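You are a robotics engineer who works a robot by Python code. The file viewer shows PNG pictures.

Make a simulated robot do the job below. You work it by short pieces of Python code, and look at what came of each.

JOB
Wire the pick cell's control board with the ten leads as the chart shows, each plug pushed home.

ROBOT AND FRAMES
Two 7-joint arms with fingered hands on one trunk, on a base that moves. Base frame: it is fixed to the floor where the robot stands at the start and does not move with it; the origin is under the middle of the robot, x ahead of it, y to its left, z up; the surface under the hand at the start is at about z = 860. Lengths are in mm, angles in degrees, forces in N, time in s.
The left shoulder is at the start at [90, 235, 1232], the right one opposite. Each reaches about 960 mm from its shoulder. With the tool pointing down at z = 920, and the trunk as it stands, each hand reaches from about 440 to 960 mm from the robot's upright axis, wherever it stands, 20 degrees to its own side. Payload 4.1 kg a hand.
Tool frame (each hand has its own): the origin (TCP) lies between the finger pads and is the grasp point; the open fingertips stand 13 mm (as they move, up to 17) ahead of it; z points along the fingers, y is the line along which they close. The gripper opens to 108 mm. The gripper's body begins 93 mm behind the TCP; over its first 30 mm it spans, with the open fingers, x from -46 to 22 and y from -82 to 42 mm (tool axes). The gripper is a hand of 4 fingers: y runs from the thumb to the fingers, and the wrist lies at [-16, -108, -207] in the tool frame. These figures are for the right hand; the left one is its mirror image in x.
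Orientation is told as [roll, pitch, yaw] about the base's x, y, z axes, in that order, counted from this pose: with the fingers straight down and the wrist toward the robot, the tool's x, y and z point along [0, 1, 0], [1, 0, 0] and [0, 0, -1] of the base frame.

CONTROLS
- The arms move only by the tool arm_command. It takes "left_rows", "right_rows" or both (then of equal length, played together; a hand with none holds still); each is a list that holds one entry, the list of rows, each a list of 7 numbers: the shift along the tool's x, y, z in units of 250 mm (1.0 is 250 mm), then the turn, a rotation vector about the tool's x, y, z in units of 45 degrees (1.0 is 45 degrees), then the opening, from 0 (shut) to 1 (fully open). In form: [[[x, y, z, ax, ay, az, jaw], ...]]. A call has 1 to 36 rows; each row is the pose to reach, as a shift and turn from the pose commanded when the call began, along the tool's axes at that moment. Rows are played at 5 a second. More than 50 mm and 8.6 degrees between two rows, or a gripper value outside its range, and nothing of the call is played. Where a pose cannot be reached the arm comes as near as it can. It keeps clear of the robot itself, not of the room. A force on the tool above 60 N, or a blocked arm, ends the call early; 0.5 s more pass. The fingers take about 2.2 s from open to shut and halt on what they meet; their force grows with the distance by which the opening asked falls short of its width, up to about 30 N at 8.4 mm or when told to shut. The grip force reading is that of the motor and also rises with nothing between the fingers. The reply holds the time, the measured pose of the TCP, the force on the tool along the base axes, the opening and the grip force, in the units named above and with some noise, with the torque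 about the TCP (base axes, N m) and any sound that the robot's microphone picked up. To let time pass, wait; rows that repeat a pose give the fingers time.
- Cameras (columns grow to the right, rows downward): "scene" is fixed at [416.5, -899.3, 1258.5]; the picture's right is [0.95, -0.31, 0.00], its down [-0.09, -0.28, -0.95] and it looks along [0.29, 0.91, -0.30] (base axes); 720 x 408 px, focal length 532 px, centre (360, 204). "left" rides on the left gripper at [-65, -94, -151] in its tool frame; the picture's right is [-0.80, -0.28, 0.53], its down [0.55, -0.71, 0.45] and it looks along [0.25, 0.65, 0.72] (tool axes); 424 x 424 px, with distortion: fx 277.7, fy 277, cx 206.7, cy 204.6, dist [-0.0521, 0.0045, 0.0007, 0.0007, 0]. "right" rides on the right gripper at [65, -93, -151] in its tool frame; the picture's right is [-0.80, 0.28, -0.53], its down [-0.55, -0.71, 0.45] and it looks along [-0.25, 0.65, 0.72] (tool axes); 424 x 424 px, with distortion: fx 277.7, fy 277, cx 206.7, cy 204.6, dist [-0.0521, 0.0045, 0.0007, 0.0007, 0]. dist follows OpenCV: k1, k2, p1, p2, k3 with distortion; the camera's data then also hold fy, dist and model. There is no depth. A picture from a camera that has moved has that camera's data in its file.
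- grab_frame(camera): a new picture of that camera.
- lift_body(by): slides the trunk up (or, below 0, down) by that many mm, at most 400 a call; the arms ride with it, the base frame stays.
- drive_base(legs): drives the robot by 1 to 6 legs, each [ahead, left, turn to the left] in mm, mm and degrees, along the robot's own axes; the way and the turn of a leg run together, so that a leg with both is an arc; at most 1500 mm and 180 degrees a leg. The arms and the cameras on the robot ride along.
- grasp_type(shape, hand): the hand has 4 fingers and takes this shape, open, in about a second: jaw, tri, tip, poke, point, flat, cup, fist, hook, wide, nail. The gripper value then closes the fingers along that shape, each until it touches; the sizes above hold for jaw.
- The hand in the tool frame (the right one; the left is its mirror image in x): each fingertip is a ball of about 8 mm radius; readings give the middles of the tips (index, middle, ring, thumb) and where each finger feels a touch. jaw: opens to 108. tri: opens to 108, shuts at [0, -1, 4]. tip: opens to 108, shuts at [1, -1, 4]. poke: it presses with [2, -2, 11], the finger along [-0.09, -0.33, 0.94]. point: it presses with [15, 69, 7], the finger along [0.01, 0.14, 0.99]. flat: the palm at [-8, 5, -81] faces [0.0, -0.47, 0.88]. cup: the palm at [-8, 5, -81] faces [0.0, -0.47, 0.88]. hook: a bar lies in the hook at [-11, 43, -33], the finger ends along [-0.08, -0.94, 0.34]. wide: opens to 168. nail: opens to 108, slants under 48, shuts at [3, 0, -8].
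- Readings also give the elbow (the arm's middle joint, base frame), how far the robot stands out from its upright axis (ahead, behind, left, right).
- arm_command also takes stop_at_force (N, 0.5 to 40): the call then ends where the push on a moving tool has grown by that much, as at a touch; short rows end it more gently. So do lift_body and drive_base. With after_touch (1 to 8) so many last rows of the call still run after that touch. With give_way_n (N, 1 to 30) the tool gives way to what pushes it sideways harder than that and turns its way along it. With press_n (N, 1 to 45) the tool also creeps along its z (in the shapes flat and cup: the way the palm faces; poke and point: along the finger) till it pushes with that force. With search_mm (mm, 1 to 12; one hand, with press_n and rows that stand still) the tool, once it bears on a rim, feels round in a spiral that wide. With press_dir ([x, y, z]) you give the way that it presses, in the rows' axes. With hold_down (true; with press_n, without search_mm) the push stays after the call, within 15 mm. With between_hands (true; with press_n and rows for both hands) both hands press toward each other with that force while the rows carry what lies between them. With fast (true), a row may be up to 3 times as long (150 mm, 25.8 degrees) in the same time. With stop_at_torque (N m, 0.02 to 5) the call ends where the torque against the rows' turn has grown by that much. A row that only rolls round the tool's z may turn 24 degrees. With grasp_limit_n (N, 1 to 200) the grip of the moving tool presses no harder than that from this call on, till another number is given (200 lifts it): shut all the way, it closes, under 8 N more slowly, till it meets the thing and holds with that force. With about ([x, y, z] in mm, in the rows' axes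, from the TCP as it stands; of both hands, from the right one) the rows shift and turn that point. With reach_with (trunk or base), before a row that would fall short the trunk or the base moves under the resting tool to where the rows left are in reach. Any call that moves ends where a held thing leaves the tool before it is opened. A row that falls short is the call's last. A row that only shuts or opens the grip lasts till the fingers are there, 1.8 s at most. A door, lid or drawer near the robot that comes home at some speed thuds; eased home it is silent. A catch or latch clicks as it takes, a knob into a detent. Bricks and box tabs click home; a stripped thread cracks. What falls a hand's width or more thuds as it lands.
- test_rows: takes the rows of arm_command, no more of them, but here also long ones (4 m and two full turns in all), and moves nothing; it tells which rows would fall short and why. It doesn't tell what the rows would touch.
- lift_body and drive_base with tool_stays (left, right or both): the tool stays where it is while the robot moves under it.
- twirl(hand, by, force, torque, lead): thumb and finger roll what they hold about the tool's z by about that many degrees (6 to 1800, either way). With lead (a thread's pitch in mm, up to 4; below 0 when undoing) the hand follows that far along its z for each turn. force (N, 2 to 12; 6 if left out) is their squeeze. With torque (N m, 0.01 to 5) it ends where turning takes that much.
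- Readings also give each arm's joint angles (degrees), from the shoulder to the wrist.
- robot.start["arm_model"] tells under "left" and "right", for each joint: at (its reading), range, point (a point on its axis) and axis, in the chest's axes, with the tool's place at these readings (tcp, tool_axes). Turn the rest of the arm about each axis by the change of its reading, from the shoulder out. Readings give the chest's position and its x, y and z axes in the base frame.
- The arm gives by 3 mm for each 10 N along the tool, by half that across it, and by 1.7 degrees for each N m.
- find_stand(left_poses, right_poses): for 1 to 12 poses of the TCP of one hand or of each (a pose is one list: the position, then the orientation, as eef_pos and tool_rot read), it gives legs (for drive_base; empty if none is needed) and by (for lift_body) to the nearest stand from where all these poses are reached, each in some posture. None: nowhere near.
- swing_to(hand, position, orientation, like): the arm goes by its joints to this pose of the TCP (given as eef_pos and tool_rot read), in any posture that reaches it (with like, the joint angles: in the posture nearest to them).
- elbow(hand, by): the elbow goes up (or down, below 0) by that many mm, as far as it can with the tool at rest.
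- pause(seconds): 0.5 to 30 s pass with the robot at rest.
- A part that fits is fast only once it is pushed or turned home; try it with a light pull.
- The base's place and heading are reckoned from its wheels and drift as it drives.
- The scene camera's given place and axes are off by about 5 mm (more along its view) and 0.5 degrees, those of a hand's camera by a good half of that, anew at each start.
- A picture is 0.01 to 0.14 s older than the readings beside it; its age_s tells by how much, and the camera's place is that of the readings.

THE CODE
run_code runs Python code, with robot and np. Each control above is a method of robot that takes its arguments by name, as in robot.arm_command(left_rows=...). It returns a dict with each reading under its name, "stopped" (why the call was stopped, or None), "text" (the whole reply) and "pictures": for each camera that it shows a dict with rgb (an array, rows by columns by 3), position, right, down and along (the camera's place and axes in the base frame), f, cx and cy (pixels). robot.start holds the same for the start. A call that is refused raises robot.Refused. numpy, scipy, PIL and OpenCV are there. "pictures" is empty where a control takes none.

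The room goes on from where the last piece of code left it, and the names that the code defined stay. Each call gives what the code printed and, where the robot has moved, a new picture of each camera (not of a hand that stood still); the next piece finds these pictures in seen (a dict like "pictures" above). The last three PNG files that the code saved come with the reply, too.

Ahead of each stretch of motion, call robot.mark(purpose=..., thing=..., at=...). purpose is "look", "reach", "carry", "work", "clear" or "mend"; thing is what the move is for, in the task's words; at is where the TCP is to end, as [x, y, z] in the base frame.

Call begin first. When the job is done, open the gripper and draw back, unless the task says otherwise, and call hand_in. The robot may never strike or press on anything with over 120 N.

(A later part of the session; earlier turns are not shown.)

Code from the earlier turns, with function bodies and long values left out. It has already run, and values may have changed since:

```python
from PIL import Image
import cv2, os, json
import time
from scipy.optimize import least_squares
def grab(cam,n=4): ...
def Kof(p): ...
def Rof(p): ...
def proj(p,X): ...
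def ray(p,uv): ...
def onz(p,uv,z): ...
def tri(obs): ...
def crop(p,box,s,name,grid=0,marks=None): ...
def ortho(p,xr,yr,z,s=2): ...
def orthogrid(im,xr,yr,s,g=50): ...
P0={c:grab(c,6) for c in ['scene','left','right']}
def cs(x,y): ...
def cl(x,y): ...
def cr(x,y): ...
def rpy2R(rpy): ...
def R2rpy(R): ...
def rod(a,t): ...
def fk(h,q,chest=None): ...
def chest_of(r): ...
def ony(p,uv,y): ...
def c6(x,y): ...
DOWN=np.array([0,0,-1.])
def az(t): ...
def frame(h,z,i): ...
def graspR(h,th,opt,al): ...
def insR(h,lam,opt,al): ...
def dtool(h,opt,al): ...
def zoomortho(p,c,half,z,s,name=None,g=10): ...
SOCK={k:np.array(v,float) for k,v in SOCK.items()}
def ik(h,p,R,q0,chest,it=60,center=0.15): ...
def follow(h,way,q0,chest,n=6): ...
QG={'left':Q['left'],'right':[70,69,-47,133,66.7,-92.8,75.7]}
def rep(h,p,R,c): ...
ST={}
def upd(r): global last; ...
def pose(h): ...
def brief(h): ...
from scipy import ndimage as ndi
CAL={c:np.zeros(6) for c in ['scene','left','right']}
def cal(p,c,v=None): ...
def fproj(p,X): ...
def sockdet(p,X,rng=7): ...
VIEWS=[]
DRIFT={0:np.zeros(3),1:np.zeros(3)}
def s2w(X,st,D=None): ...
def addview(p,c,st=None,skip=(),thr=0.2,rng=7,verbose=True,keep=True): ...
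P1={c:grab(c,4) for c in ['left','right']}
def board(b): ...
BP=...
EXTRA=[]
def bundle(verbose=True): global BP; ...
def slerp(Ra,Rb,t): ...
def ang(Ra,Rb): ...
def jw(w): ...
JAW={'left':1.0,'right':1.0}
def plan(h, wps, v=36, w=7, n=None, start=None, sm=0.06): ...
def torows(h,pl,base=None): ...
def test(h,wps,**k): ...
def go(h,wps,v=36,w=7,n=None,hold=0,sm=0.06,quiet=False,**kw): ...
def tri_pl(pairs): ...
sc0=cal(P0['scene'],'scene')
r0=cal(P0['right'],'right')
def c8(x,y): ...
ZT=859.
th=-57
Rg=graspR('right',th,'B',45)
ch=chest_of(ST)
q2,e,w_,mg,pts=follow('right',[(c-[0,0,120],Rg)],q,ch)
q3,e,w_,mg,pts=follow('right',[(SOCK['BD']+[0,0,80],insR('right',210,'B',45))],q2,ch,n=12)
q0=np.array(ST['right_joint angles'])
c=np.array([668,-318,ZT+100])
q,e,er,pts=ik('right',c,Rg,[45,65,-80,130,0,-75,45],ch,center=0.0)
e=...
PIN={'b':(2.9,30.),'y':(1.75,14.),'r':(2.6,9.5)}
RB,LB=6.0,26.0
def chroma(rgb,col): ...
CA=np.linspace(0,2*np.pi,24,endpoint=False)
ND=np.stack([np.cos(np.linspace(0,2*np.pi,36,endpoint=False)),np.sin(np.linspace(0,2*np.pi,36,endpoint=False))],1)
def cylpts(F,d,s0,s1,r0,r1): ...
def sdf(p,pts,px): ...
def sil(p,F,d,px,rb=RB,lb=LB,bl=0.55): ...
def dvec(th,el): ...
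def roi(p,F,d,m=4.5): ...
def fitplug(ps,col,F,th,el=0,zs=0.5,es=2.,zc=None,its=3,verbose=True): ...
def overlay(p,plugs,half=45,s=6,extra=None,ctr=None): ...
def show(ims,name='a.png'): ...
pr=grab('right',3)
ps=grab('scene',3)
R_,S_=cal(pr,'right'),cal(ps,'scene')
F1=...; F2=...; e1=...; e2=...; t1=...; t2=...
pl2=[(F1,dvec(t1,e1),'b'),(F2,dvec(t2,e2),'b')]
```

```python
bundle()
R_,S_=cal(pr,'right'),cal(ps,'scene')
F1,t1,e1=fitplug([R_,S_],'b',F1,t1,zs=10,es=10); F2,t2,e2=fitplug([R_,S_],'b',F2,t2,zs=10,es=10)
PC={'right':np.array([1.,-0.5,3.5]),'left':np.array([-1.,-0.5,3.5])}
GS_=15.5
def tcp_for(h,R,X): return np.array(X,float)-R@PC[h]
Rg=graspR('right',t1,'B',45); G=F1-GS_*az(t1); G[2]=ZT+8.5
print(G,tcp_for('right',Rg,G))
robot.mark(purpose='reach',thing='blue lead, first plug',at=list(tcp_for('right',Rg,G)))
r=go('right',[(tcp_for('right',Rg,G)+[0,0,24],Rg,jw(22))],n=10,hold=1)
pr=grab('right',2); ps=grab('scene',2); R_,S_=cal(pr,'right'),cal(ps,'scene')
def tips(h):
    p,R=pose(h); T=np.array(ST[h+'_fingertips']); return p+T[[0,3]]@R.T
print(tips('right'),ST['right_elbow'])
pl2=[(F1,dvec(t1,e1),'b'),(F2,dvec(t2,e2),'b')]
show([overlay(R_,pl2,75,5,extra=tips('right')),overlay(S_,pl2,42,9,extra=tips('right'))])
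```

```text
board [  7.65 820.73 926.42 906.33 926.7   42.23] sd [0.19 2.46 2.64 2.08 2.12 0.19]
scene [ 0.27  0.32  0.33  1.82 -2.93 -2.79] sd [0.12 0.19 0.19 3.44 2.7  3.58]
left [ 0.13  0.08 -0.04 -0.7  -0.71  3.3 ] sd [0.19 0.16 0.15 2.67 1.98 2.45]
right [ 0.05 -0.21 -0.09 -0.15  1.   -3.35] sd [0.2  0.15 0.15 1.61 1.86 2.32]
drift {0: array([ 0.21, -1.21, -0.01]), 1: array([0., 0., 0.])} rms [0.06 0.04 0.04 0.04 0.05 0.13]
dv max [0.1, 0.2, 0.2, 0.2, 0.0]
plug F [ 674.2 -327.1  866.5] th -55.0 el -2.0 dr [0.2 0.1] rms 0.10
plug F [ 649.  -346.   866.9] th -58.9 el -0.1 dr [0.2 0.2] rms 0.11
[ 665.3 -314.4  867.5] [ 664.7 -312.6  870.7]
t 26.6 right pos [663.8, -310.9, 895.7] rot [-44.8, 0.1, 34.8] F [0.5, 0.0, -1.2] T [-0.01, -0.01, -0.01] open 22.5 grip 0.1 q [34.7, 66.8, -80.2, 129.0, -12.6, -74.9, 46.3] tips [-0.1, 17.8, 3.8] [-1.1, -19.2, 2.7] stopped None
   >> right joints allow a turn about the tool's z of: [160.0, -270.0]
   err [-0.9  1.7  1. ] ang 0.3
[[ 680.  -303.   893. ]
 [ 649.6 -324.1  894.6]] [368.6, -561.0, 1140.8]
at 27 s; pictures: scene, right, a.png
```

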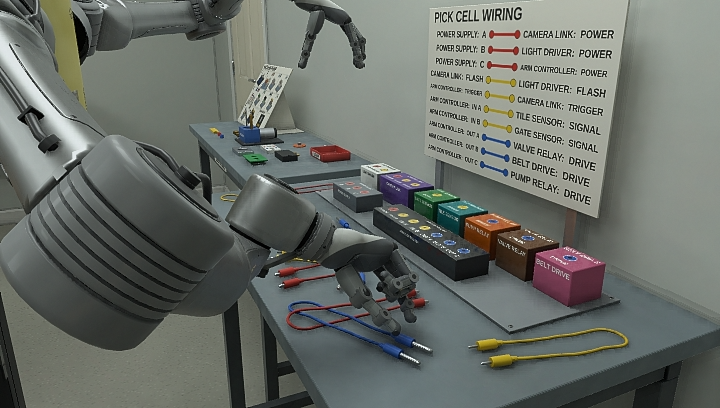

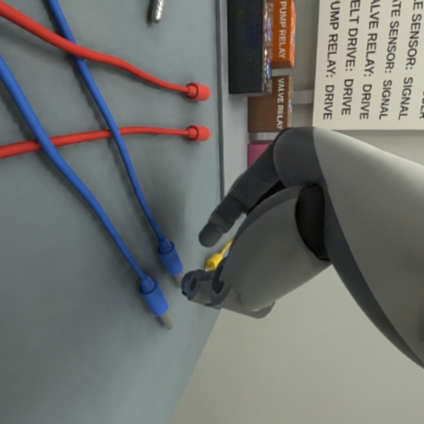

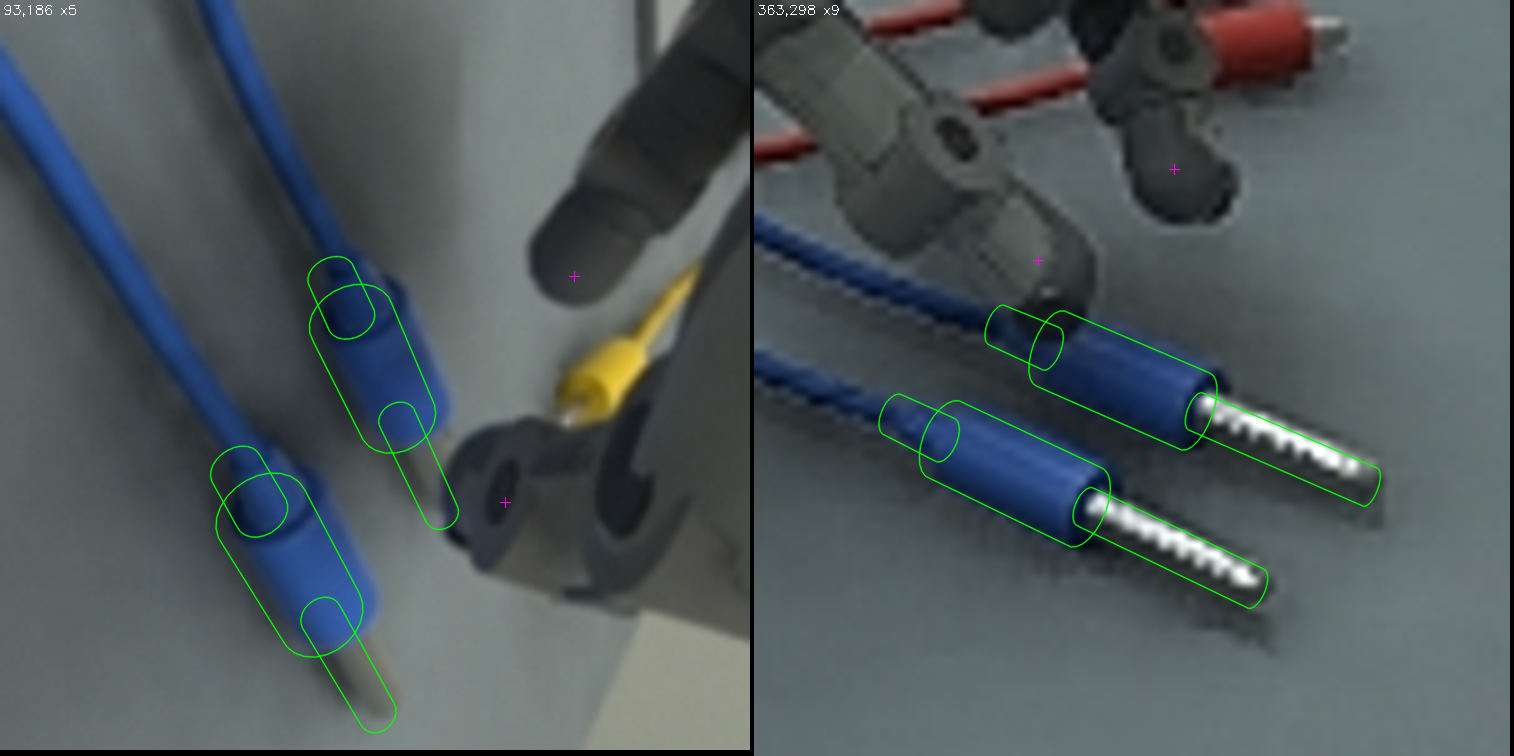

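```python
def gray(p,b): return cv2.cvtColor(p['rgb'],cv2.COLOR_RGB2GRAY)[b[1]:b[3],b[0]:b[2]].astype(np.float32)
for b in [(470,320,640,375),(385,340,440,372),(480,210,610,310)]:
    print(cv2.phaseCorrelate(gray(P0['scene'],b),gray(ps,b)))
print(ps['position'],P0['scene']['position'],ps['along'],P0['scene']['along'])
for views in [[R_,S_],[R_],[S_]]:
    z=10 if len(views)>1 else .3
    Fa,ta,ea=fitplug(views,'b',F1,t1,zs=z,es=z); Fb,tb,eb=fitplug(views,'b',F2,t2,zs=z,es=z)
p,R=pose('right'); print(R.T@(pr['position']-p), Rof(pr)@R)
show([overlay(R_,[(Fa,dvec(ta,ea),'b')],50,8,extra=tips('right'),ctr=p),overlay(cal(pr,'right',np.zeros(6)),[(Fa,dvec(ta,ea),'b')],50,8,extra=tips('right'),ctr=p)])
```

```text
((-0.03505155031434981, -0.022555677287403597), 0.9879037296772003)
((0.24153204815690898, 0.17135593320538156), 0.8524670273065567)
((0.5168054587649067, -0.009594728126749885), 0.9946163619712547)
[ 416.5 -899.3 1258.5] [ 416.5 -899.3 1258.5] [ 0.3  0.9 -0.3] [ 0.3  0.9 -0.3]
plug F [ 675.5 -326.4  867.7] th -55.4 el -1.2 dr [ 0.  -0.1] rms 0.17
plug F [ 650.9 -345.8  868.1] th -61.1 el 2.9 dr [0.1 0.5] rms 0.14
plug F [ 681.5 -329.3  865. ] th -56.5 el -0.0 dr [0.2] rms 0.07
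plug F [ 655.3 -348.4  865.4] th -59.7 el 0.9 dr [0.3] rms 0.07
plug F [ 676.  -324.9  865. ] th -55.5 el 0.1 dr [0.1] rms 0.20
plug F [ 651.6 -343.1  865. ] th -57.0 el 0.1 dr [0.5] rms 0.20
[  65.5  -92.7 -151.3] [[-0.8  0.3 -0.5]
 [-0.5 -0.7  0.4]
 [-0.2  0.7  0.7]]
at 27 s; pictures: a.png
```

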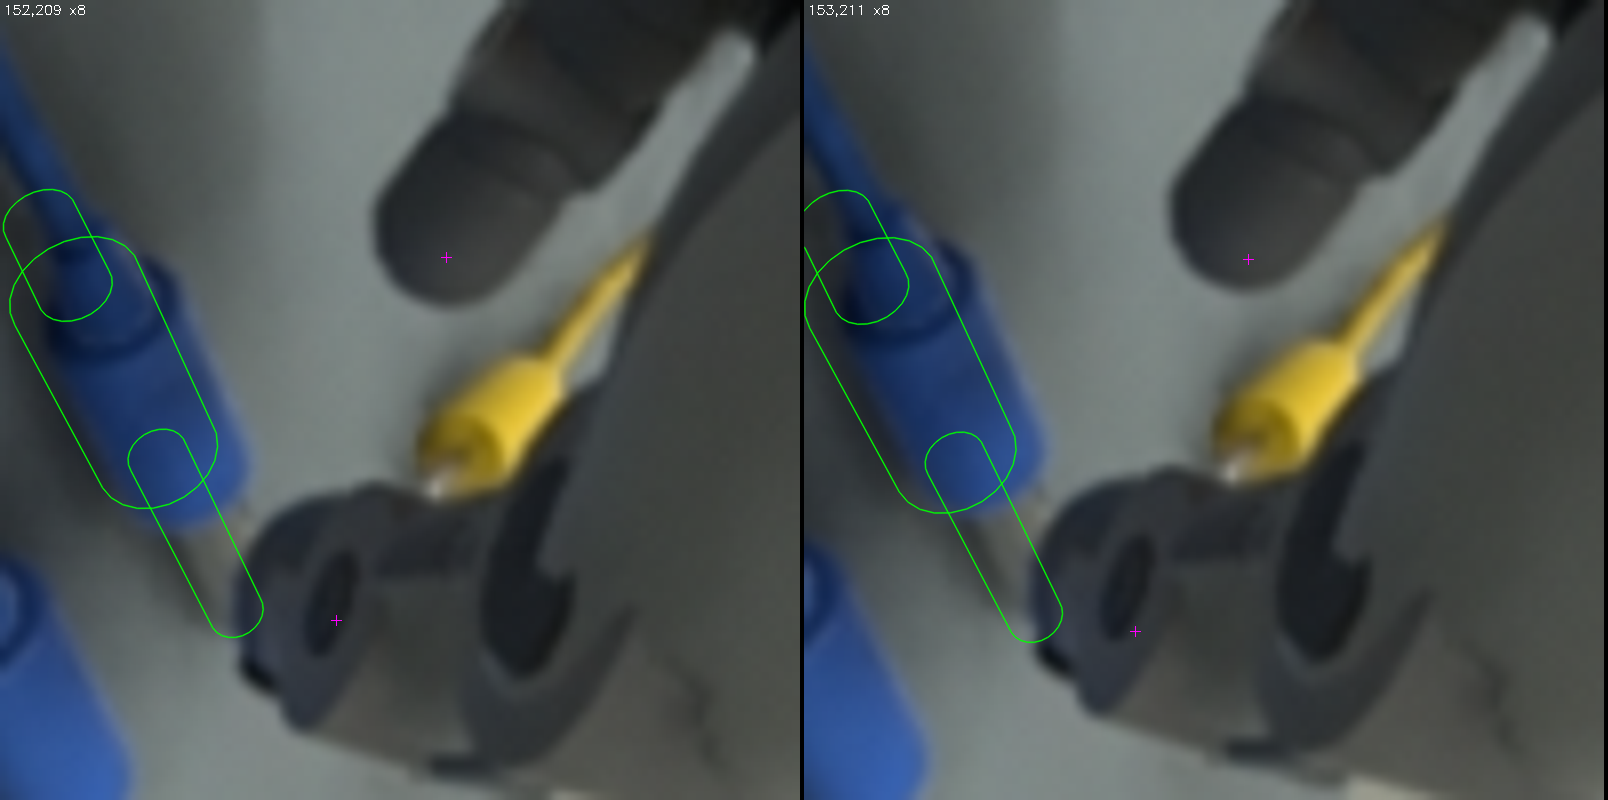

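```python
def rect(p,O,a,b,wa,wb,s):
    u=np.arange(-wa,wa+1e-6,1/s); v=np.arange(-wb,wb+1e-6,1/s); U,V=np.meshgrid(u,v)
    P=O+U[...,None]*a+V[...,None]*b; uv=fproj(p,P.reshape(-1,3)).reshape(U.shape+(2,)).astype(np.float32)
    Xc=(P-p['position'])@Rof(p).T; ok=(Xc[...,2]>30)&((Xc[...,0]**2+Xc[...,1]**2)<2.2*Xc[...,2]**2); H,W=p['rgb'].shape[:2]
    ok&=(uv[...,0]>=0)&(uv[...,0]<=W-1)&(uv[...,1]>=0)&(uv[...,1]<=H-1)
    im=cv2.remap(p['rgb'],uv[...,0],uv[...,1],cv2.INTER_CUBIC); im[~ok]=0
    return im,ok
ca=-az(97.6); cb=DOWN; CO=np.array([1042,88,1150.])
prA=VIEWS[-1]['p']
ims=[rect(cal(p,c),CO,ca,cb,310,215,1)[0] for p,c in [(P0['scene'],'scene'),(P0['left'],'left'),(P1['left'],'left'),(P1['right'],'right'),(prA,'right'),(pr,'right')]]
Image.fromarray(np.vstack([np.hstack(ims[:3]),np.hstack(ims[3:])])).save('a.png')
```

```text
at 27 s; pictures: a.png
```

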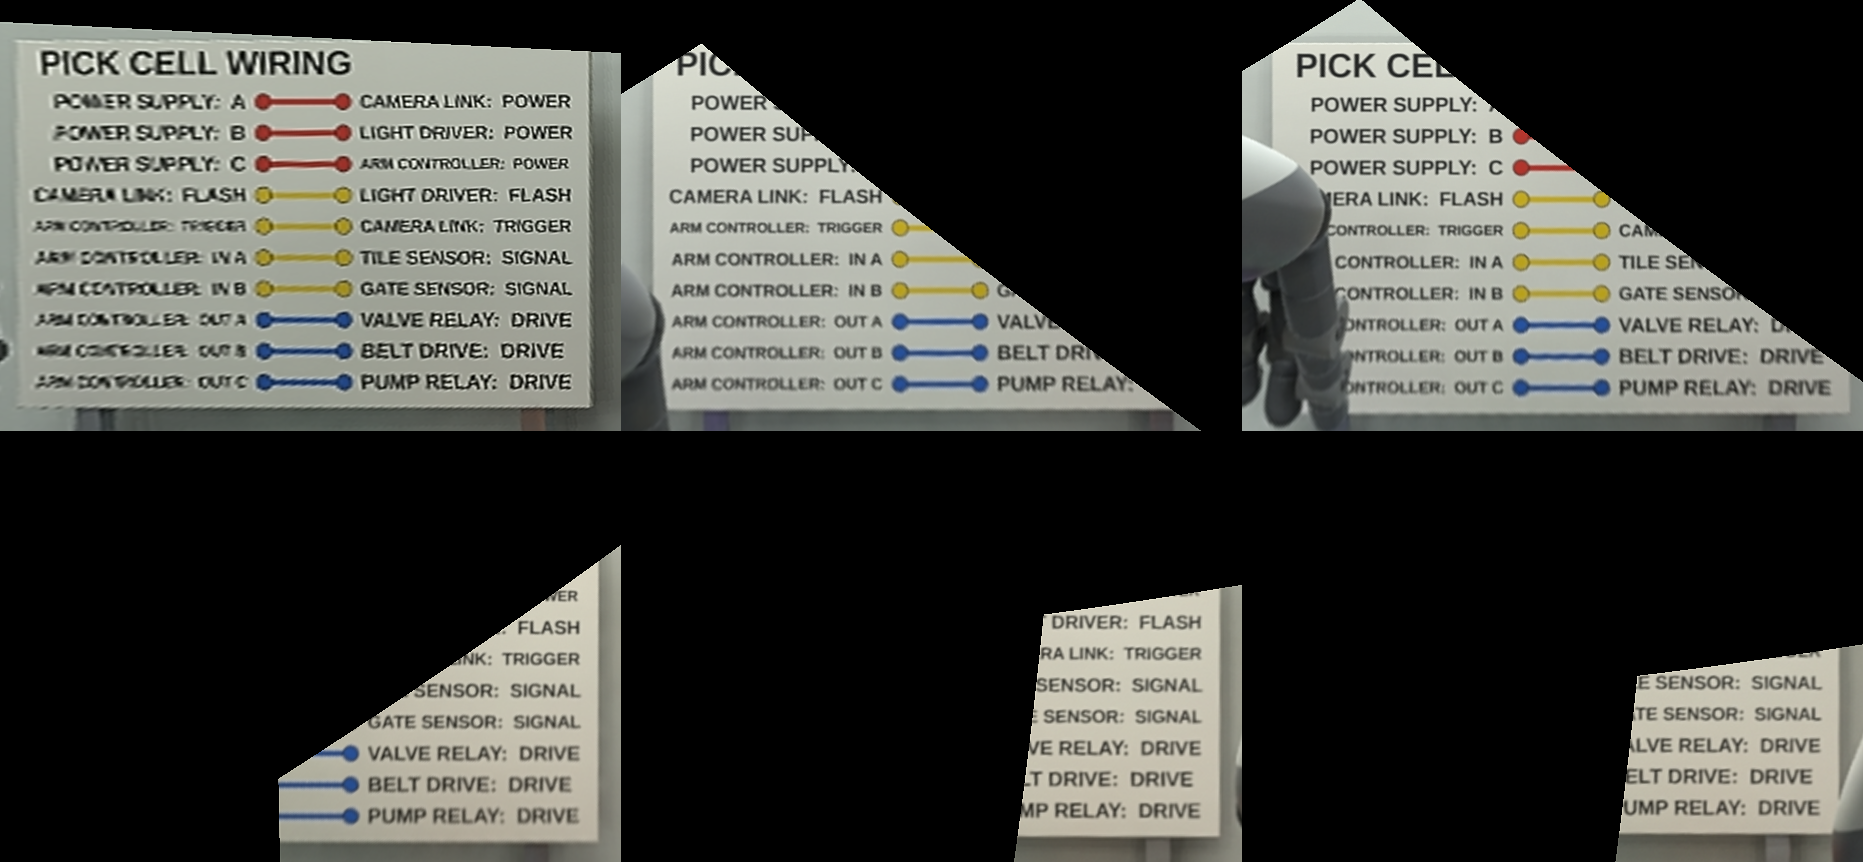

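```python
CH=np.array([7.6,1037.])  # heading, distance of chart plane
LM={}  # name -> dict(kind,x,ref)
def lmpos(l,x=None,ch_=None):
    x=l['x'] if x is None else x; c=CH if ch_ is None else ch_
    return az(c[0])*c[1]+az(c[0]+90)*x[0]+[0,0,x[1]] if l['kind']=='chart' else np.array(x)
def g32(im): return ndi.gaussian_filter(cv2.cvtColor(im,cv2.COLOR_RGB2GRAY).astype(np.float32),1.0)
def chartobs(q,st=None,rng=14,thr=0.8):
    obs={}
    for k,l in LM.items():
        if l['kind']!='chart': continue
        X=lmpos(l); X=X if st is None else s2w(X,st); a=-az(CH[0]+90)
        im,ok=rect(q,X,a,DOWN,30+rng,14+rng,1)
        if not ok[rng-3:-rng+3,rng-3:-rng+3].all(): continue
        m=cv2.matchTemplate(g32(im),l['ref'],cv2.TM_CCOEFF_NORMED); j,i=np.unravel_index(m.argmax(),m.shape)
        if m.max()<thr or min(i,j)<1 or max(i,j)>=m.shape[0]-1: continue
        di=.5*(m[j,i-1]-m[j,i+1])/(m[j,i-1]-2*m[j,i]+m[j,i+1]); dj=.5*(m[j-1,i]-m[j+1,i])/(m[j-1,i]-2*m[j,i]+m[j+1,i])
        if not ok[j:j+29,i:i+61].all(): continue
        obs[k]=fproj(q,X+a*(i+di-rng)+DOWN*(j+dj-rng))[0]
    return obs
sc0=cal(P0['scene'],'scene'); t0_=CO@az(97.6)
for iz,z in enumerate([983,1046,1108,1171,1233]):
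    for iy,u in enumerate([-230,-150,-75,-35,40,100,170,235]):
        l=dict(kind='chart',x=np.array([t0_+u,z],float)); im,ok=rect(sc0,lmpos(l),-az(97.6),DOWN,30,14,1); l['ref']=g32(im); LM['c%d%d'%(iz,iy)]=l
VIEWS.append(dict(cam='right',p=pr,stand=1,obs={}))
for v in VIEWS:
    o=chartobs(cal(v['p'],v['cam']),None if v['cam']=='scene' else v['stand']); v['obs'].update(o); print(v['cam'],len(o))
# resting plugs as free landmarks
for nm,col,F,th in [('b31','b',[677,-327,866],-56),('b32','b',[652,-346,866],-60),('r31','r',[738,-187,866],5),('r32','r',[738,-222,866],2),('y41','y',[757,-355,866],178),('y42','y',[754,-393,866],178)]:
    LM[nm]=dict(kind='free',x=np.array(F)-13*az(th))
    for v in VIEWS:
        if v['cam']=='left': continue
        if nm[0]=='y' and (v['p'] is pr or (nm=='y42' and v['p'] is P1['right'])): continue
        q=cal(v['p'],v['cam']); Ff,t,e=fitplug([q],col,np.array(F,float),th,zs=.1,es=.5,zc=866,verbose=False)
        v['obs'][nm]=fproj(q,Ff-13*dvec(t,e))[0]; print(nm,v['cam'],Ff,round(t,1),end=' | ')
    print()
def bundle(verbose=True):
    global BP,CH
    sts=[s for s in DRIFT if s!=1]; cams=['scene','left','right']; nb=len(BP)
    hv=[v for v in VIEWS if v['cam']!='scene']
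    lk=[k for k in LM if sum(k in v['obs'] for v in VIEWS)>=2]
    x0=np.r_[BP,np.concatenate([CAL[c] for c in cams]),np.concatenate([DRIFT[s] for s in sts]),np.concatenate([v.get('dv',np.zeros(6)) for v in hv]),CH]
    o=nb+18+3*len(sts); oc=len(x0)-2; li={}
    for k in lk: li[k]=slice(len(x0),len(x0)+len(LM[k]['x'])); x0=np.r_[x0,LM[k]['x']]
    def un(x):
        return x[:nb],{c:x[nb+6*i:nb+6*i+6] for i,c in enumerate(cams)},{**{s:x[nb+18+3*i:nb+21+3*i] for i,s in enumerate(sts)},1:np.zeros(3)}
    pre=[]
    for v in VIEWS:
        ks=[k for k in v['obs'] if k in SOCK or k in li]
        pre.append((ks,np.array([v['obs'][k] for k in ks]).reshape(-1,2),np.array([0.2 if k in SOCK else (0.3 if LM[k]['kind']=='chart' else 0.4) for k in ks])[:,None]*v.get('sg',1)))
    def res(x,det=False):
        b,C,D=un(x); So=board(b); out=[]; j=0; dd=[]; n=az(x[oc]); t=az(x[oc]+90)
        for k in lk:
            y=x[li[k]]; So[k]=n*x[oc+1]+t*y[0]+np.array([0,0,y[1]]) if len(y)==2 else y
        for v,(ks,uv,sg) in zip(VIEWS,pre):
            X=np.array([So[k] for k in ks]).reshape(-1,3)
            if v['cam']=='scene': e=(fproj(cal(v['p'],'scene',C['scene']),X)-uv)
            else:
                dv=x[o+6*j:o+6*j+6]; j+=1
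                e=fproj(cal(v['p'],v['cam'],C[v['cam']]+dv),s2w(X,v['stand'],D))-uv; out.append(dv/np.array([.07]*3+[.4]*3))
            out.append((e/sg).ravel()); dd.append(np.sqrt((e**2).mean()))
        for c,p,X,uv,sg in EXTRA: out.append((fproj(cal(p,c,C[c]),X)[0]-uv)/sg)
        out.append(C['scene']/np.array([.5]*3+[6,6,10])); out+= [C[c]/np.array([.35]*3+[3]*3) for c in ['left','right']]
        out+=[D[s]/np.array([6,6,.6]) for s in sts]
        return dd if det else np.concatenate(out)
    s=least_squares(res,x0,loss='soft_l1',f_scale=2.,x_scale='jac',max_nfev=20)
    b,C,D=un(s.x); BP=b.copy(); CAL.update({c:C[c].copy() for c in C}); DRIFT.update({k:np.array(v) for k,v in D.items()}); SOCK.update(board(b)); CH=s.x[oc:oc+2].copy()
    for k in lk: LM[k]['x']=s.x[li[k]].copy()
    for j,v in enumerate(hv): v['dv']=s.x[o+6*j:o+6*j+6].copy()
    if verbose:
        sd=np.sqrt(np.diag(np.linalg.pinv(s.jac.T@s.jac)))
        with np.printoptions(precision=2):
            print('board',b[:6],'sd',sd[:6],'chart',CH); 
            for i,c in enumerate(cams): print(c,CAL[c],'sd',sd[nb+6*i:nb+6*i+6])
            print('drift',DRIFT,'rms',np.array(res(s.x,True))); print('dv max',[(float(np.abs(v['dv'][:3]).max().round(2)),float(np.abs(v['dv'][3:]).max().round(1))) for v in hv])
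t0=time.time(); bundle(); print(time.time()-t0)
print({k:l['x'] for k,l in LM.items() if l['kind']=='free'})
R_,S_=cal(pr,'right'),cal(ps,'scene')
F1,t1,e1=fitplug([R_,S_],'b',F1,t1,zs=10,es=10)
show([overlay(R_,[(F1,dvec(t1,e1),'b')],50,8,extra=tips('right'),ctr=p),overlay(S_,[(F1,dvec(t1,e1),'b')],40,10,extra=tips('right'))])
```

```text
scene 40
left 19
left 24
right 3
right 8
right 7
right 5
b31 scene [ 674.9 -325.9  866. ] -56.8 | b31 right [ 675.2 -327.7  866. ] -55.6 | b31 right [ 676.5 -326.6  866. ] -55.4 | b31 right [ 675.  -327.6  865.9] -55.8 | b31 right [ 679.7 -328.4  865.9] -56.2 | 
b32 scene [ 650.5 -345.1  866.1] -58.4 | b32 right [ 650.3 -346.7  866. ] -59.1 | b32 right [ 651.5 -345.8  866. ] -59.4 | b32 right [ 649.8 -346.6  866. ] -59.0 | b32 right [ 653.9 -347.5  866.3] -59.9 | 
r31 scene [ 736.4 -188.6  866. ] 8.0 | r31 right [ 735.8 -189.7  866. ] 7.2 | r31 right [ 737.  -188.1  866. ] 7.3 | r31 right [ 736.2 -188.5  866. ] 7.2 | r31 right [ 740.9 -186.8  866.8] 6.3 | 
r32 scene [ 737.  -222.7  866. ] 2.2 | r32 right [ 736.6 -224.8  866. ] 1.5 | r32 right [ 737.8 -223.2  866. ] 2.0 | r32 right [ 736.8 -223.6  866. ] 2.2 | r32 right [ 741.4 -222.4  867. ] 2.1 | 
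y41 scene [ 756.8 -358.6  866. ] 177.3 | y41 right [ 756.9 -359.2  866. ] 176.8 | y41 right [ 757.6 -358.2  866. ] 177.0 | y41 right [ 756.7 -359.1  866.1] 177.6 | 
y42 scene [ 754.5 -396.   866. ] 176.0 | y42 right [ 754.1 -396.9  866. ] 176.0 | y42 right [ 753.8 -397.1  866.1] 177.0 | 
board [  7.59 818.61 923.98 907.24 927.25  42.07] sd [0.15 2.19 2.33 1.8  1.8  0.15] chart [   7.58 1032.29]
scene [ 0.35  0.36  0.14  1.55 -4.89 -0.76] sd [0.06 0.14 0.08 2.71 1.59 2.52]
left [ 0.25 -0.04 -0.1   0.17 -1.91  2.97] sd [0.13 0.12 0.12 2.36 1.67 2.35]
right [ 0.18 -0.21 -0.07 -0.43  0.97 -3.35] sd [0.12 0.08 0.1  1.27 1.54 2.19]
drift {0: array([ 0.46, -0.85,  0.03]), 1: array([0., 0., 0.])} rms [0.06 0.04 0.04 0.08 0.1  0.09 0.08]
dv max [(0.02, 0.1), (0.02, 0.1), (0.1, 0.4), (0.15, 0.4), (0.05, 0.5), (0.04, 0.5)]
3.918982744216919
{'b31': array([ 666.2, -315.8,  868.2]), 'b32': array([ 642.2, -334.2,  868. ]), 'r31': array([ 721.6, -190.5,  867.5]), 'r32': array([ 722.1, -224.2,  867.6]), 'y41': array([ 767.9, -358.8,  867.4]), 'y42': array([ 765.4, -396.6,  867.4])}
plug F [ 674.1 -326.2  868.2] th -55.2 el -1.4 dr [0.  0.1] rms 0.14
at 27 s; pictures: a.png
```

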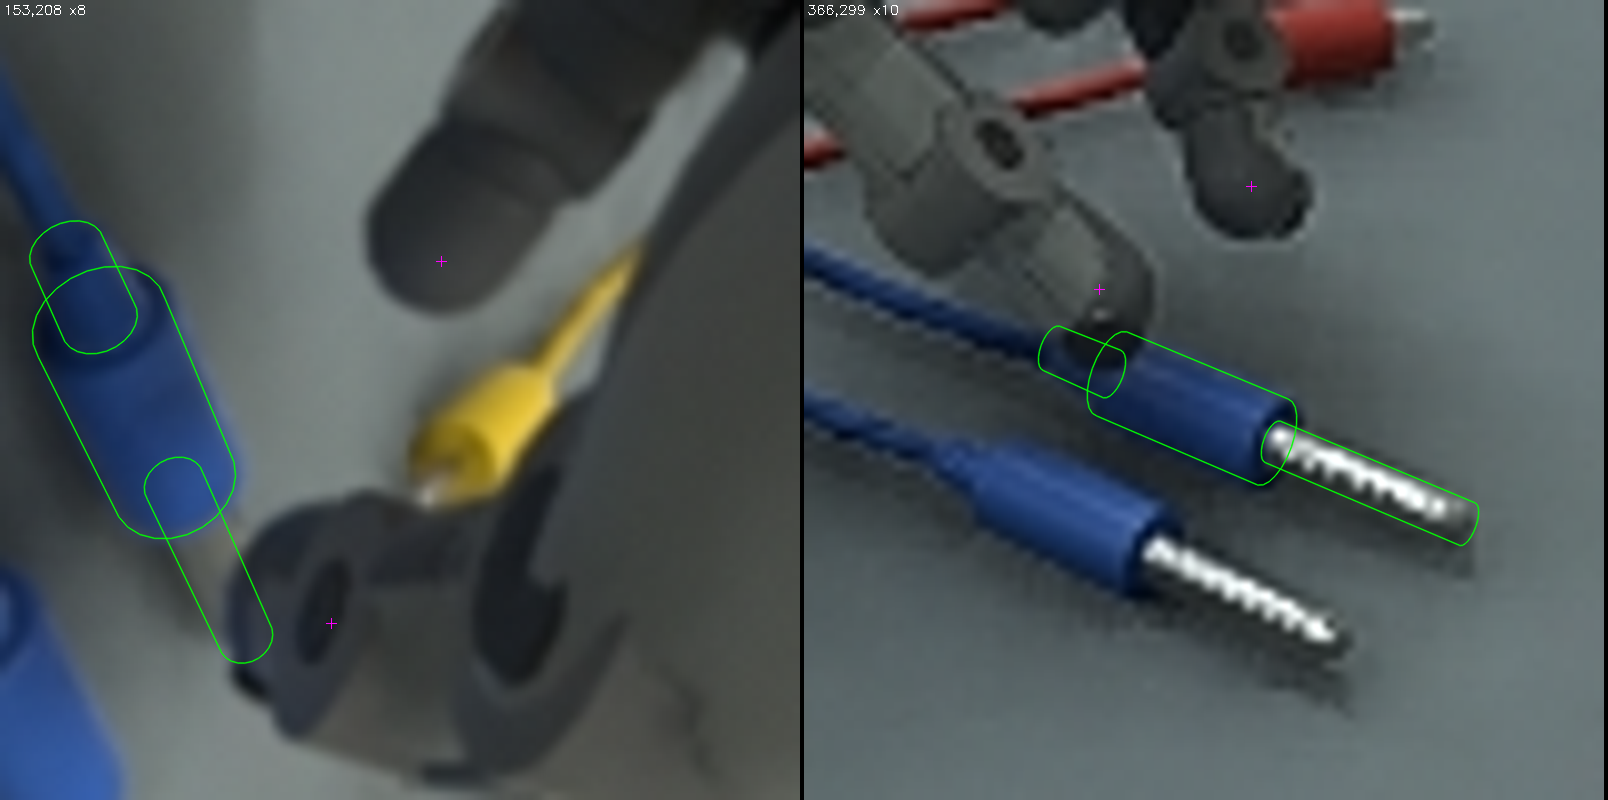

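```python
ZT=861.5; PC['right']=np.array([-0.5,-0.7,3.3]); PC['left']=np.array([0.5,-0.7,3.3])
Rg=graspR('right',-55.7,'B',45); G=F1-GS_*az(t1)+Rg[:,1]*1.0; G[2]=ZT+8
T=tcp_for('right',Rg,G); p,R=pose('right')
hs=[20,15,10.5,7,4.5,3,2,1,0,-1,-2,-3]
pl=[(T+[0,0,h_],Rg,jw(17)) for h_ in hs]
r=upd(robot.arm_command(right_rows=[torows('right',pl)],stop_at_force=3)); JAW['right']=jw(17); brief('right'); print(T,tips('right'))
pr=grab('right',2); ps=grab('scene',2); R_,S_=cal(pr,'right'),cal(ps,'scene')
show([overlay(R_,[(F1,dvec(t1,e1),'b')],50,8,extra=tips('right')),overlay(S_,[(F1,dvec(t1,e1),'b')],40,10,extra=tips('right'))])
```

```text
t 29.3 right pos [664.4, -310.6, 871.9] rot [-45.2, -0.1, 34.3] F [0.2, -0.2, 0.4] T [-0.01, 0.0, 0.02] open 17.6 grip 0.1 q [33.0, 64.6, -80.5, 125.5, -15.3, -74.1, 47.3] tips [1.7, 16.1, 4.6] [0.8, -16.1, 2.8] stopped stopped in row 11 (right hand): the force on the tool changed by as much as was asked; the commanded pose now lies on the row's line, as far along as the tool got
   >> right_touch: [[4.7, 17.3, 13.1], -, -, -]
   >> right joints allow a turn about the tool's z of: [160.0, -270.0]
   >> stopped in row 11 (right hand): the force on the tool changed by as much as was asked; the commanded pose now lies on the row's line, as far along as the tool got
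[ 665.2 -310.3  871.5] [[ 678.9 -303.2  867.5]
 [ 651.9 -320.8  869.3]]
at 29 s; pictures: scene, right, a.png
```

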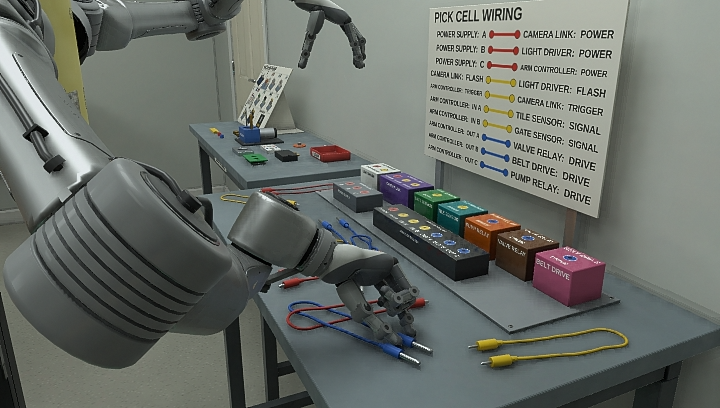

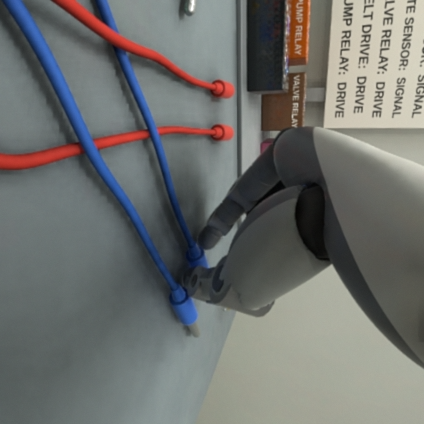

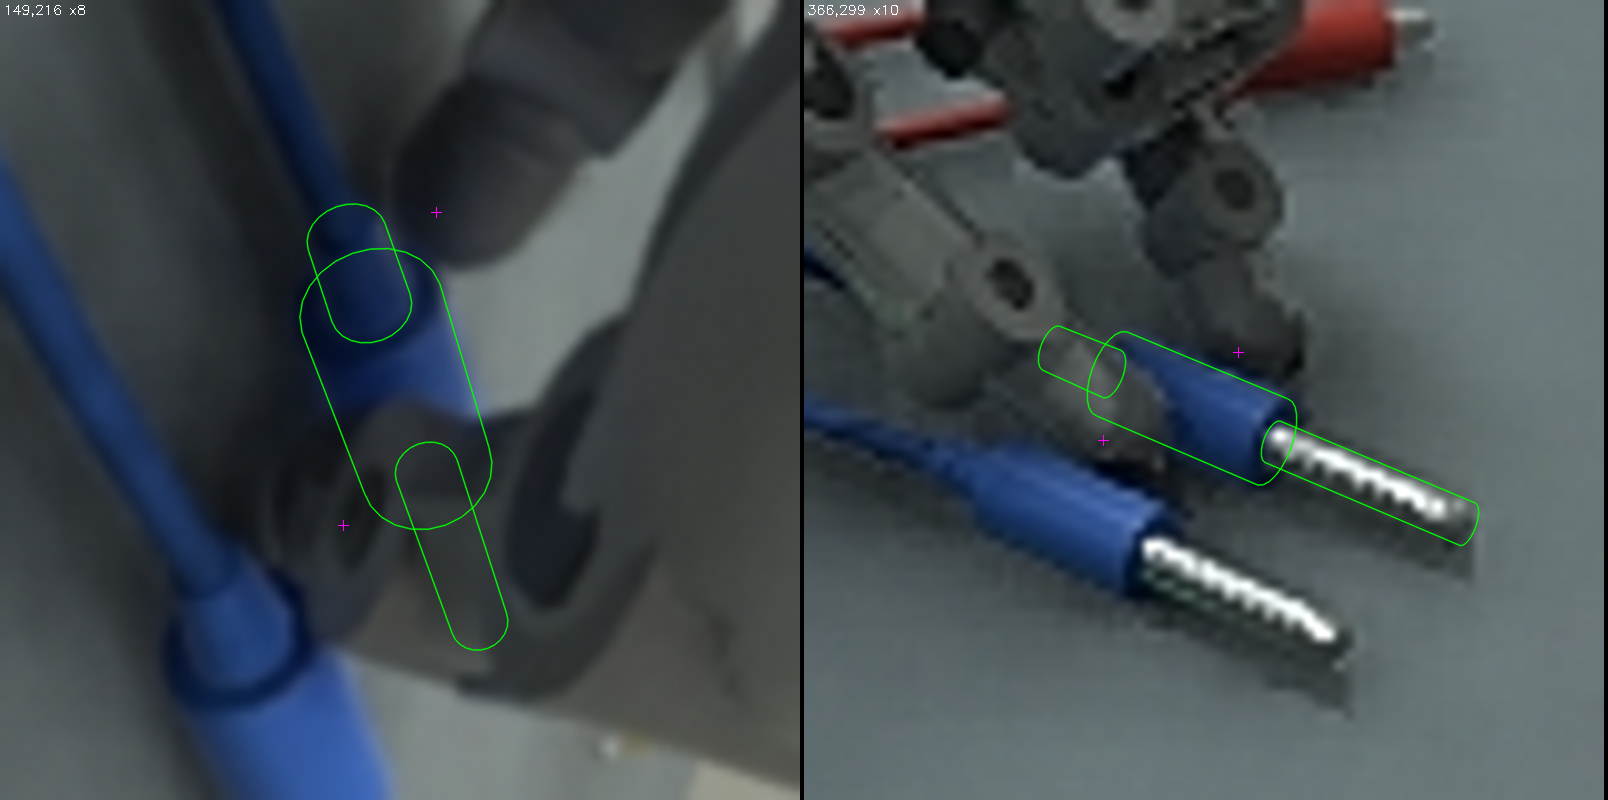

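```python
p,R=pose('right')
r=upd(robot.arm_command(right_rows=[[[0,0,0,0,0,0,0.0]]*2],grasp_limit_n=25)); JAW['right']=0; brief('right'); print(tips('right'))
pr=grab('right',2); ps=grab('scene',2); R_,S_=cal(pr,'right'),cal(ps,'scene')
show([overlay(R_,[(F1,dvec(t1,e1),'b')],50,8,extra=tips('right')),overlay(S_,[(F1,dvec(t1,e1),'b')],40,10,extra=tips('right'))])
```

```text
t 31.0 right pos [664.8, -311.4, 873.6] rot [-45.2, -0.3, 34.3] F [-0.8, 0.4, 3.8] T [0.0, -0.01, 0.01] open 6.4 grip 24.8 q [32.9, 64.7, -80.5, 125.6, -15.3, -74.1, 47.3] tips [1.2, 9.0, 3.9] [-0.3, -12.4, 2.5] stopped None
   >> right_touch: [[1.8, 5.0, 4.2], -, -, [1.9, -7.5, 4.0]]
   >> right joints allow a turn about the tool's z of: [160.0, -270.0]
[[ 673.3 -307.9  870. ]
 [ 655.7 -320.   872. ]]
at 31 s; pictures: scene, right, a.png
```

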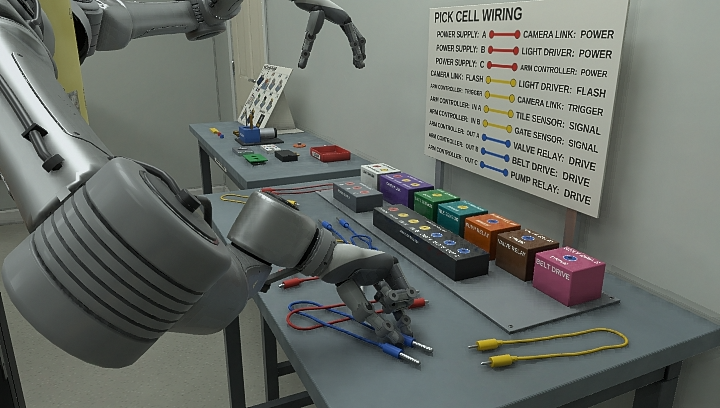

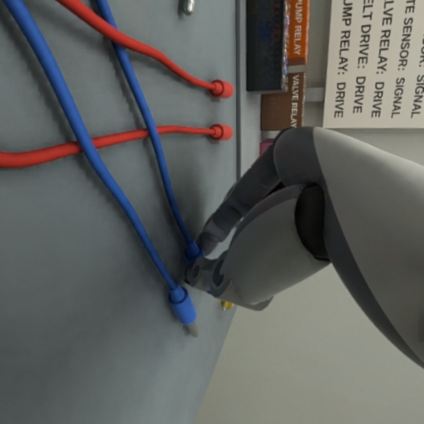

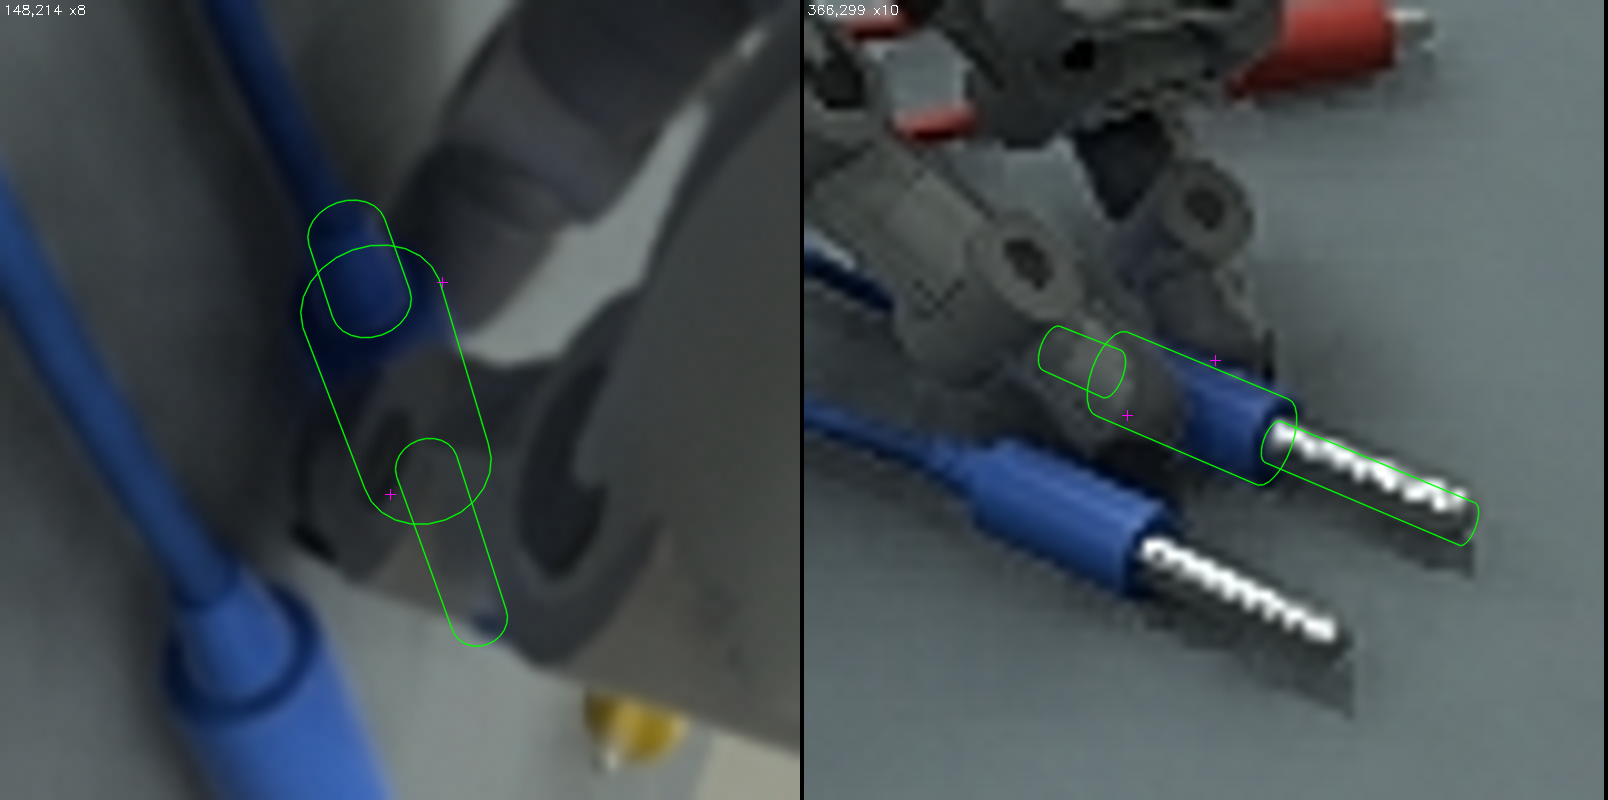

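```python
p,R=pose('right')
robot.mark(purpose='carry',thing='blue lead, first plug, to BELT DRIVE: DRIVE',at=list(SOCK['BD']+[0,0,20]))
r=go('right',[(p+[0,0,25],R,0),(p+[12,-12,65],R,0)],v=14)
pr=grab('right',2); ps=grab('scene',2); R_,S_=cal(pr,'right'),cal(ps,'scene')
p2,R2=pose('right'); Fn=p2+R2@R.T@(F1-p); dn=R2@R.T@dvec(t1,0)
show([overlay(R_,[(Fn,dn,'b')],50,8,extra=tips('right')),overlay(S_,[(Fn,dn,'b')],40,10,extra=tips('right'))])
```

```text
t 32.9 right pos [676.6, -322.6, 937.3] rot [-45.0, -0.2, 34.3] F [0.6, 0.1, 0.6] T [-0.02, 0.01, 0.0] open 7.4 grip 11.6 q [36.7, 70.2, -76.3, 132.4, -7.1, -75.2, 43.5] tips [1.2, 9.0, 3.9] [-1.3, -13.6, 3.1] stopped None
   >> right_touch: [[2.3, 4.9, 5.8], -, -, [1.4, -6.5, 4.2]]
   >> right joints allow a turn about the tool's z of: [160.0, -270.0]
   err [-0.2  0.8 -1.3] ang 0.2
at 33 s; pictures: scene, right, a.png
```

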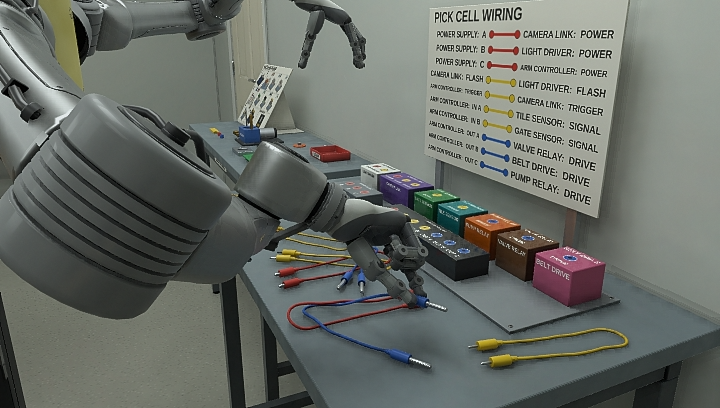

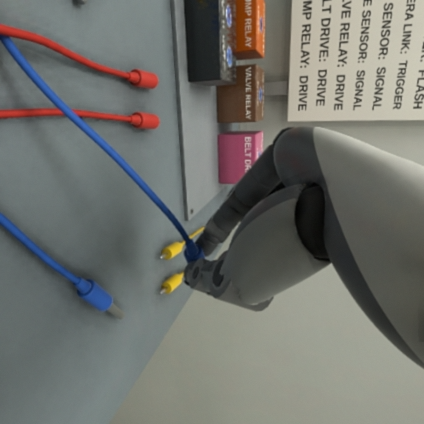

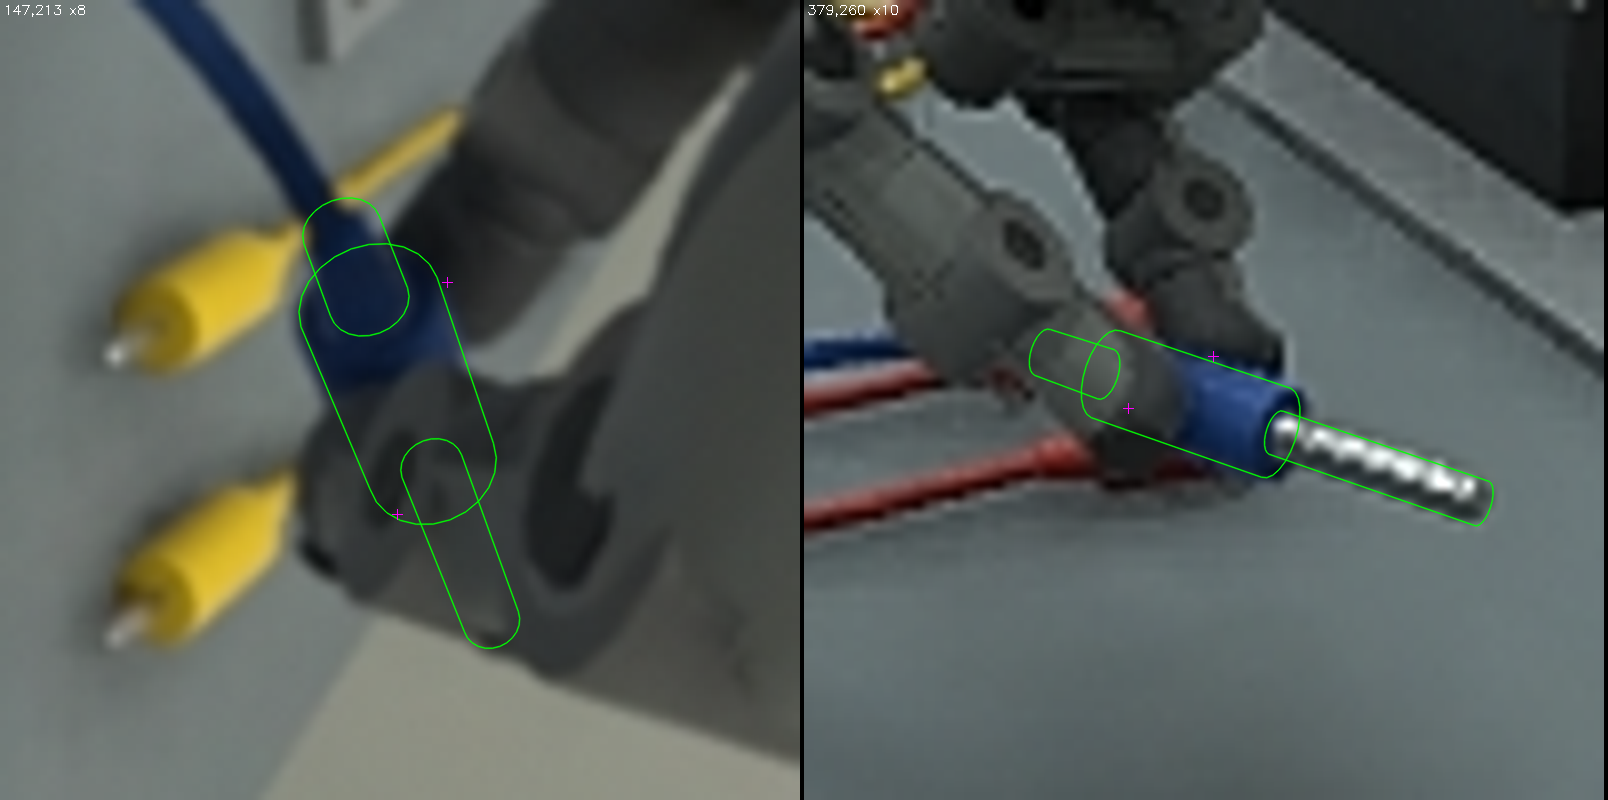

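```python
def intool(q,P):
    p,R=P; t=dict(q); t['position']=R.T@(q['position']-p)
    for k in ['right','down','along']: t[k]=R.T@q[k]
    return t
HV=[(ps,'scene',pose('right')),(pr,'right',pose('right'))]
p2,R2=pose('right'); Ft=R2.T@(Fn-p2); dt=R2.T@dn; print(Ft,dt*100)
def over(h,R,X,Ft,dt,col,gap):   # TCP so that the pin tip is gap above X
    return np.array(X)+[0,0,gap]-R@(Ft+dt*PIN[col][1])
Ri=insR('right',235,'B',45)
T=over('right',Ri,SOCK['BD'],Ft,dt,'b',14)
wps=[(np.array([775,-385,975.]),slerp(R2,Ri,.4),0),(np.array([890,-330,1005.]),slerp(R2,Ri,.85),0),(T+[0,0,12],Ri,0),(T,Ri,0)]
pl=test('right',wps,v=26,w=6)
q=ST['right_joint angles']; q,e,w_,mg,pts=follow('right',[(a,b) for a,b,c in wps],q,chest_of(ST)); print(q,pts[3])
```

```text
[-8.5 -0.7 16.2] [-70.5   0.9  71. ]
22 rows: every row is in reach
right fingertips at the last pose, as now bent (base frame): [[974.0, -269.0, 986.0], [933.0, -308.0, 1027.0], [922.0, -321.0, 1019.0], [955.0, -258.0, 986.0]]
[ 37.8  30.4 -19.7  82.2  24.3 -54.4  78.8] [ 463.5 -392.8 1028.1]
at 33 s; pictures: scene
```

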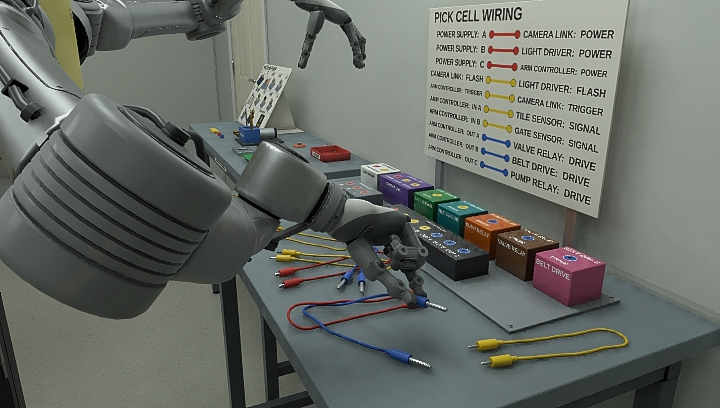

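```python
r=go('right',[wps[0],(np.array([870,-342,1000.]),slerp(R2,Ri,.8),0)],v=26,w=6); print(ST['right_elbow'])
pr=grab('right',2); ps=grab('scene',2); R_,S_=cal(pr,'right'),cal(ps,'scene')
def held(h,Ft,dt,col): 
    p,R=pose(h); return [(p+R@Ft,R@dt,col)]
show([overlay(R_,held('right',Ft,dt,'b'),50,8,extra=tips('right')),overlay(S_,held('right',Ft,dt,'b'),40,10,extra=tips('right'))])
```

```text
t 36.8 right pos [871.0, -342.4, 999.7] rot [28.1, -9.1, -22.8] F [-0.2, 0.2, -0.7] T [-0.05, 0.0, -0.05] open 6.3 grip 11.1 q [38.1, 64.7, -47.8, 103.0, 29.8, -45.4, 90.9] tips [1.2, 9.0, 3.9] [-1.3, -13.6, 3.1] stopped None
   >> right_touch: [[1.9, 4.7, 4.4], -, -, [2.1, -7.3, 3.3]]
   >> right joints allow a turn about the tool's z of: [130.0, -140.0]
   err [ 1.  -0.4 -0.3] ang 0.3
[394.8, -553.7, 1157.7]
at 37 s; pictures: scene, right, a.png
```

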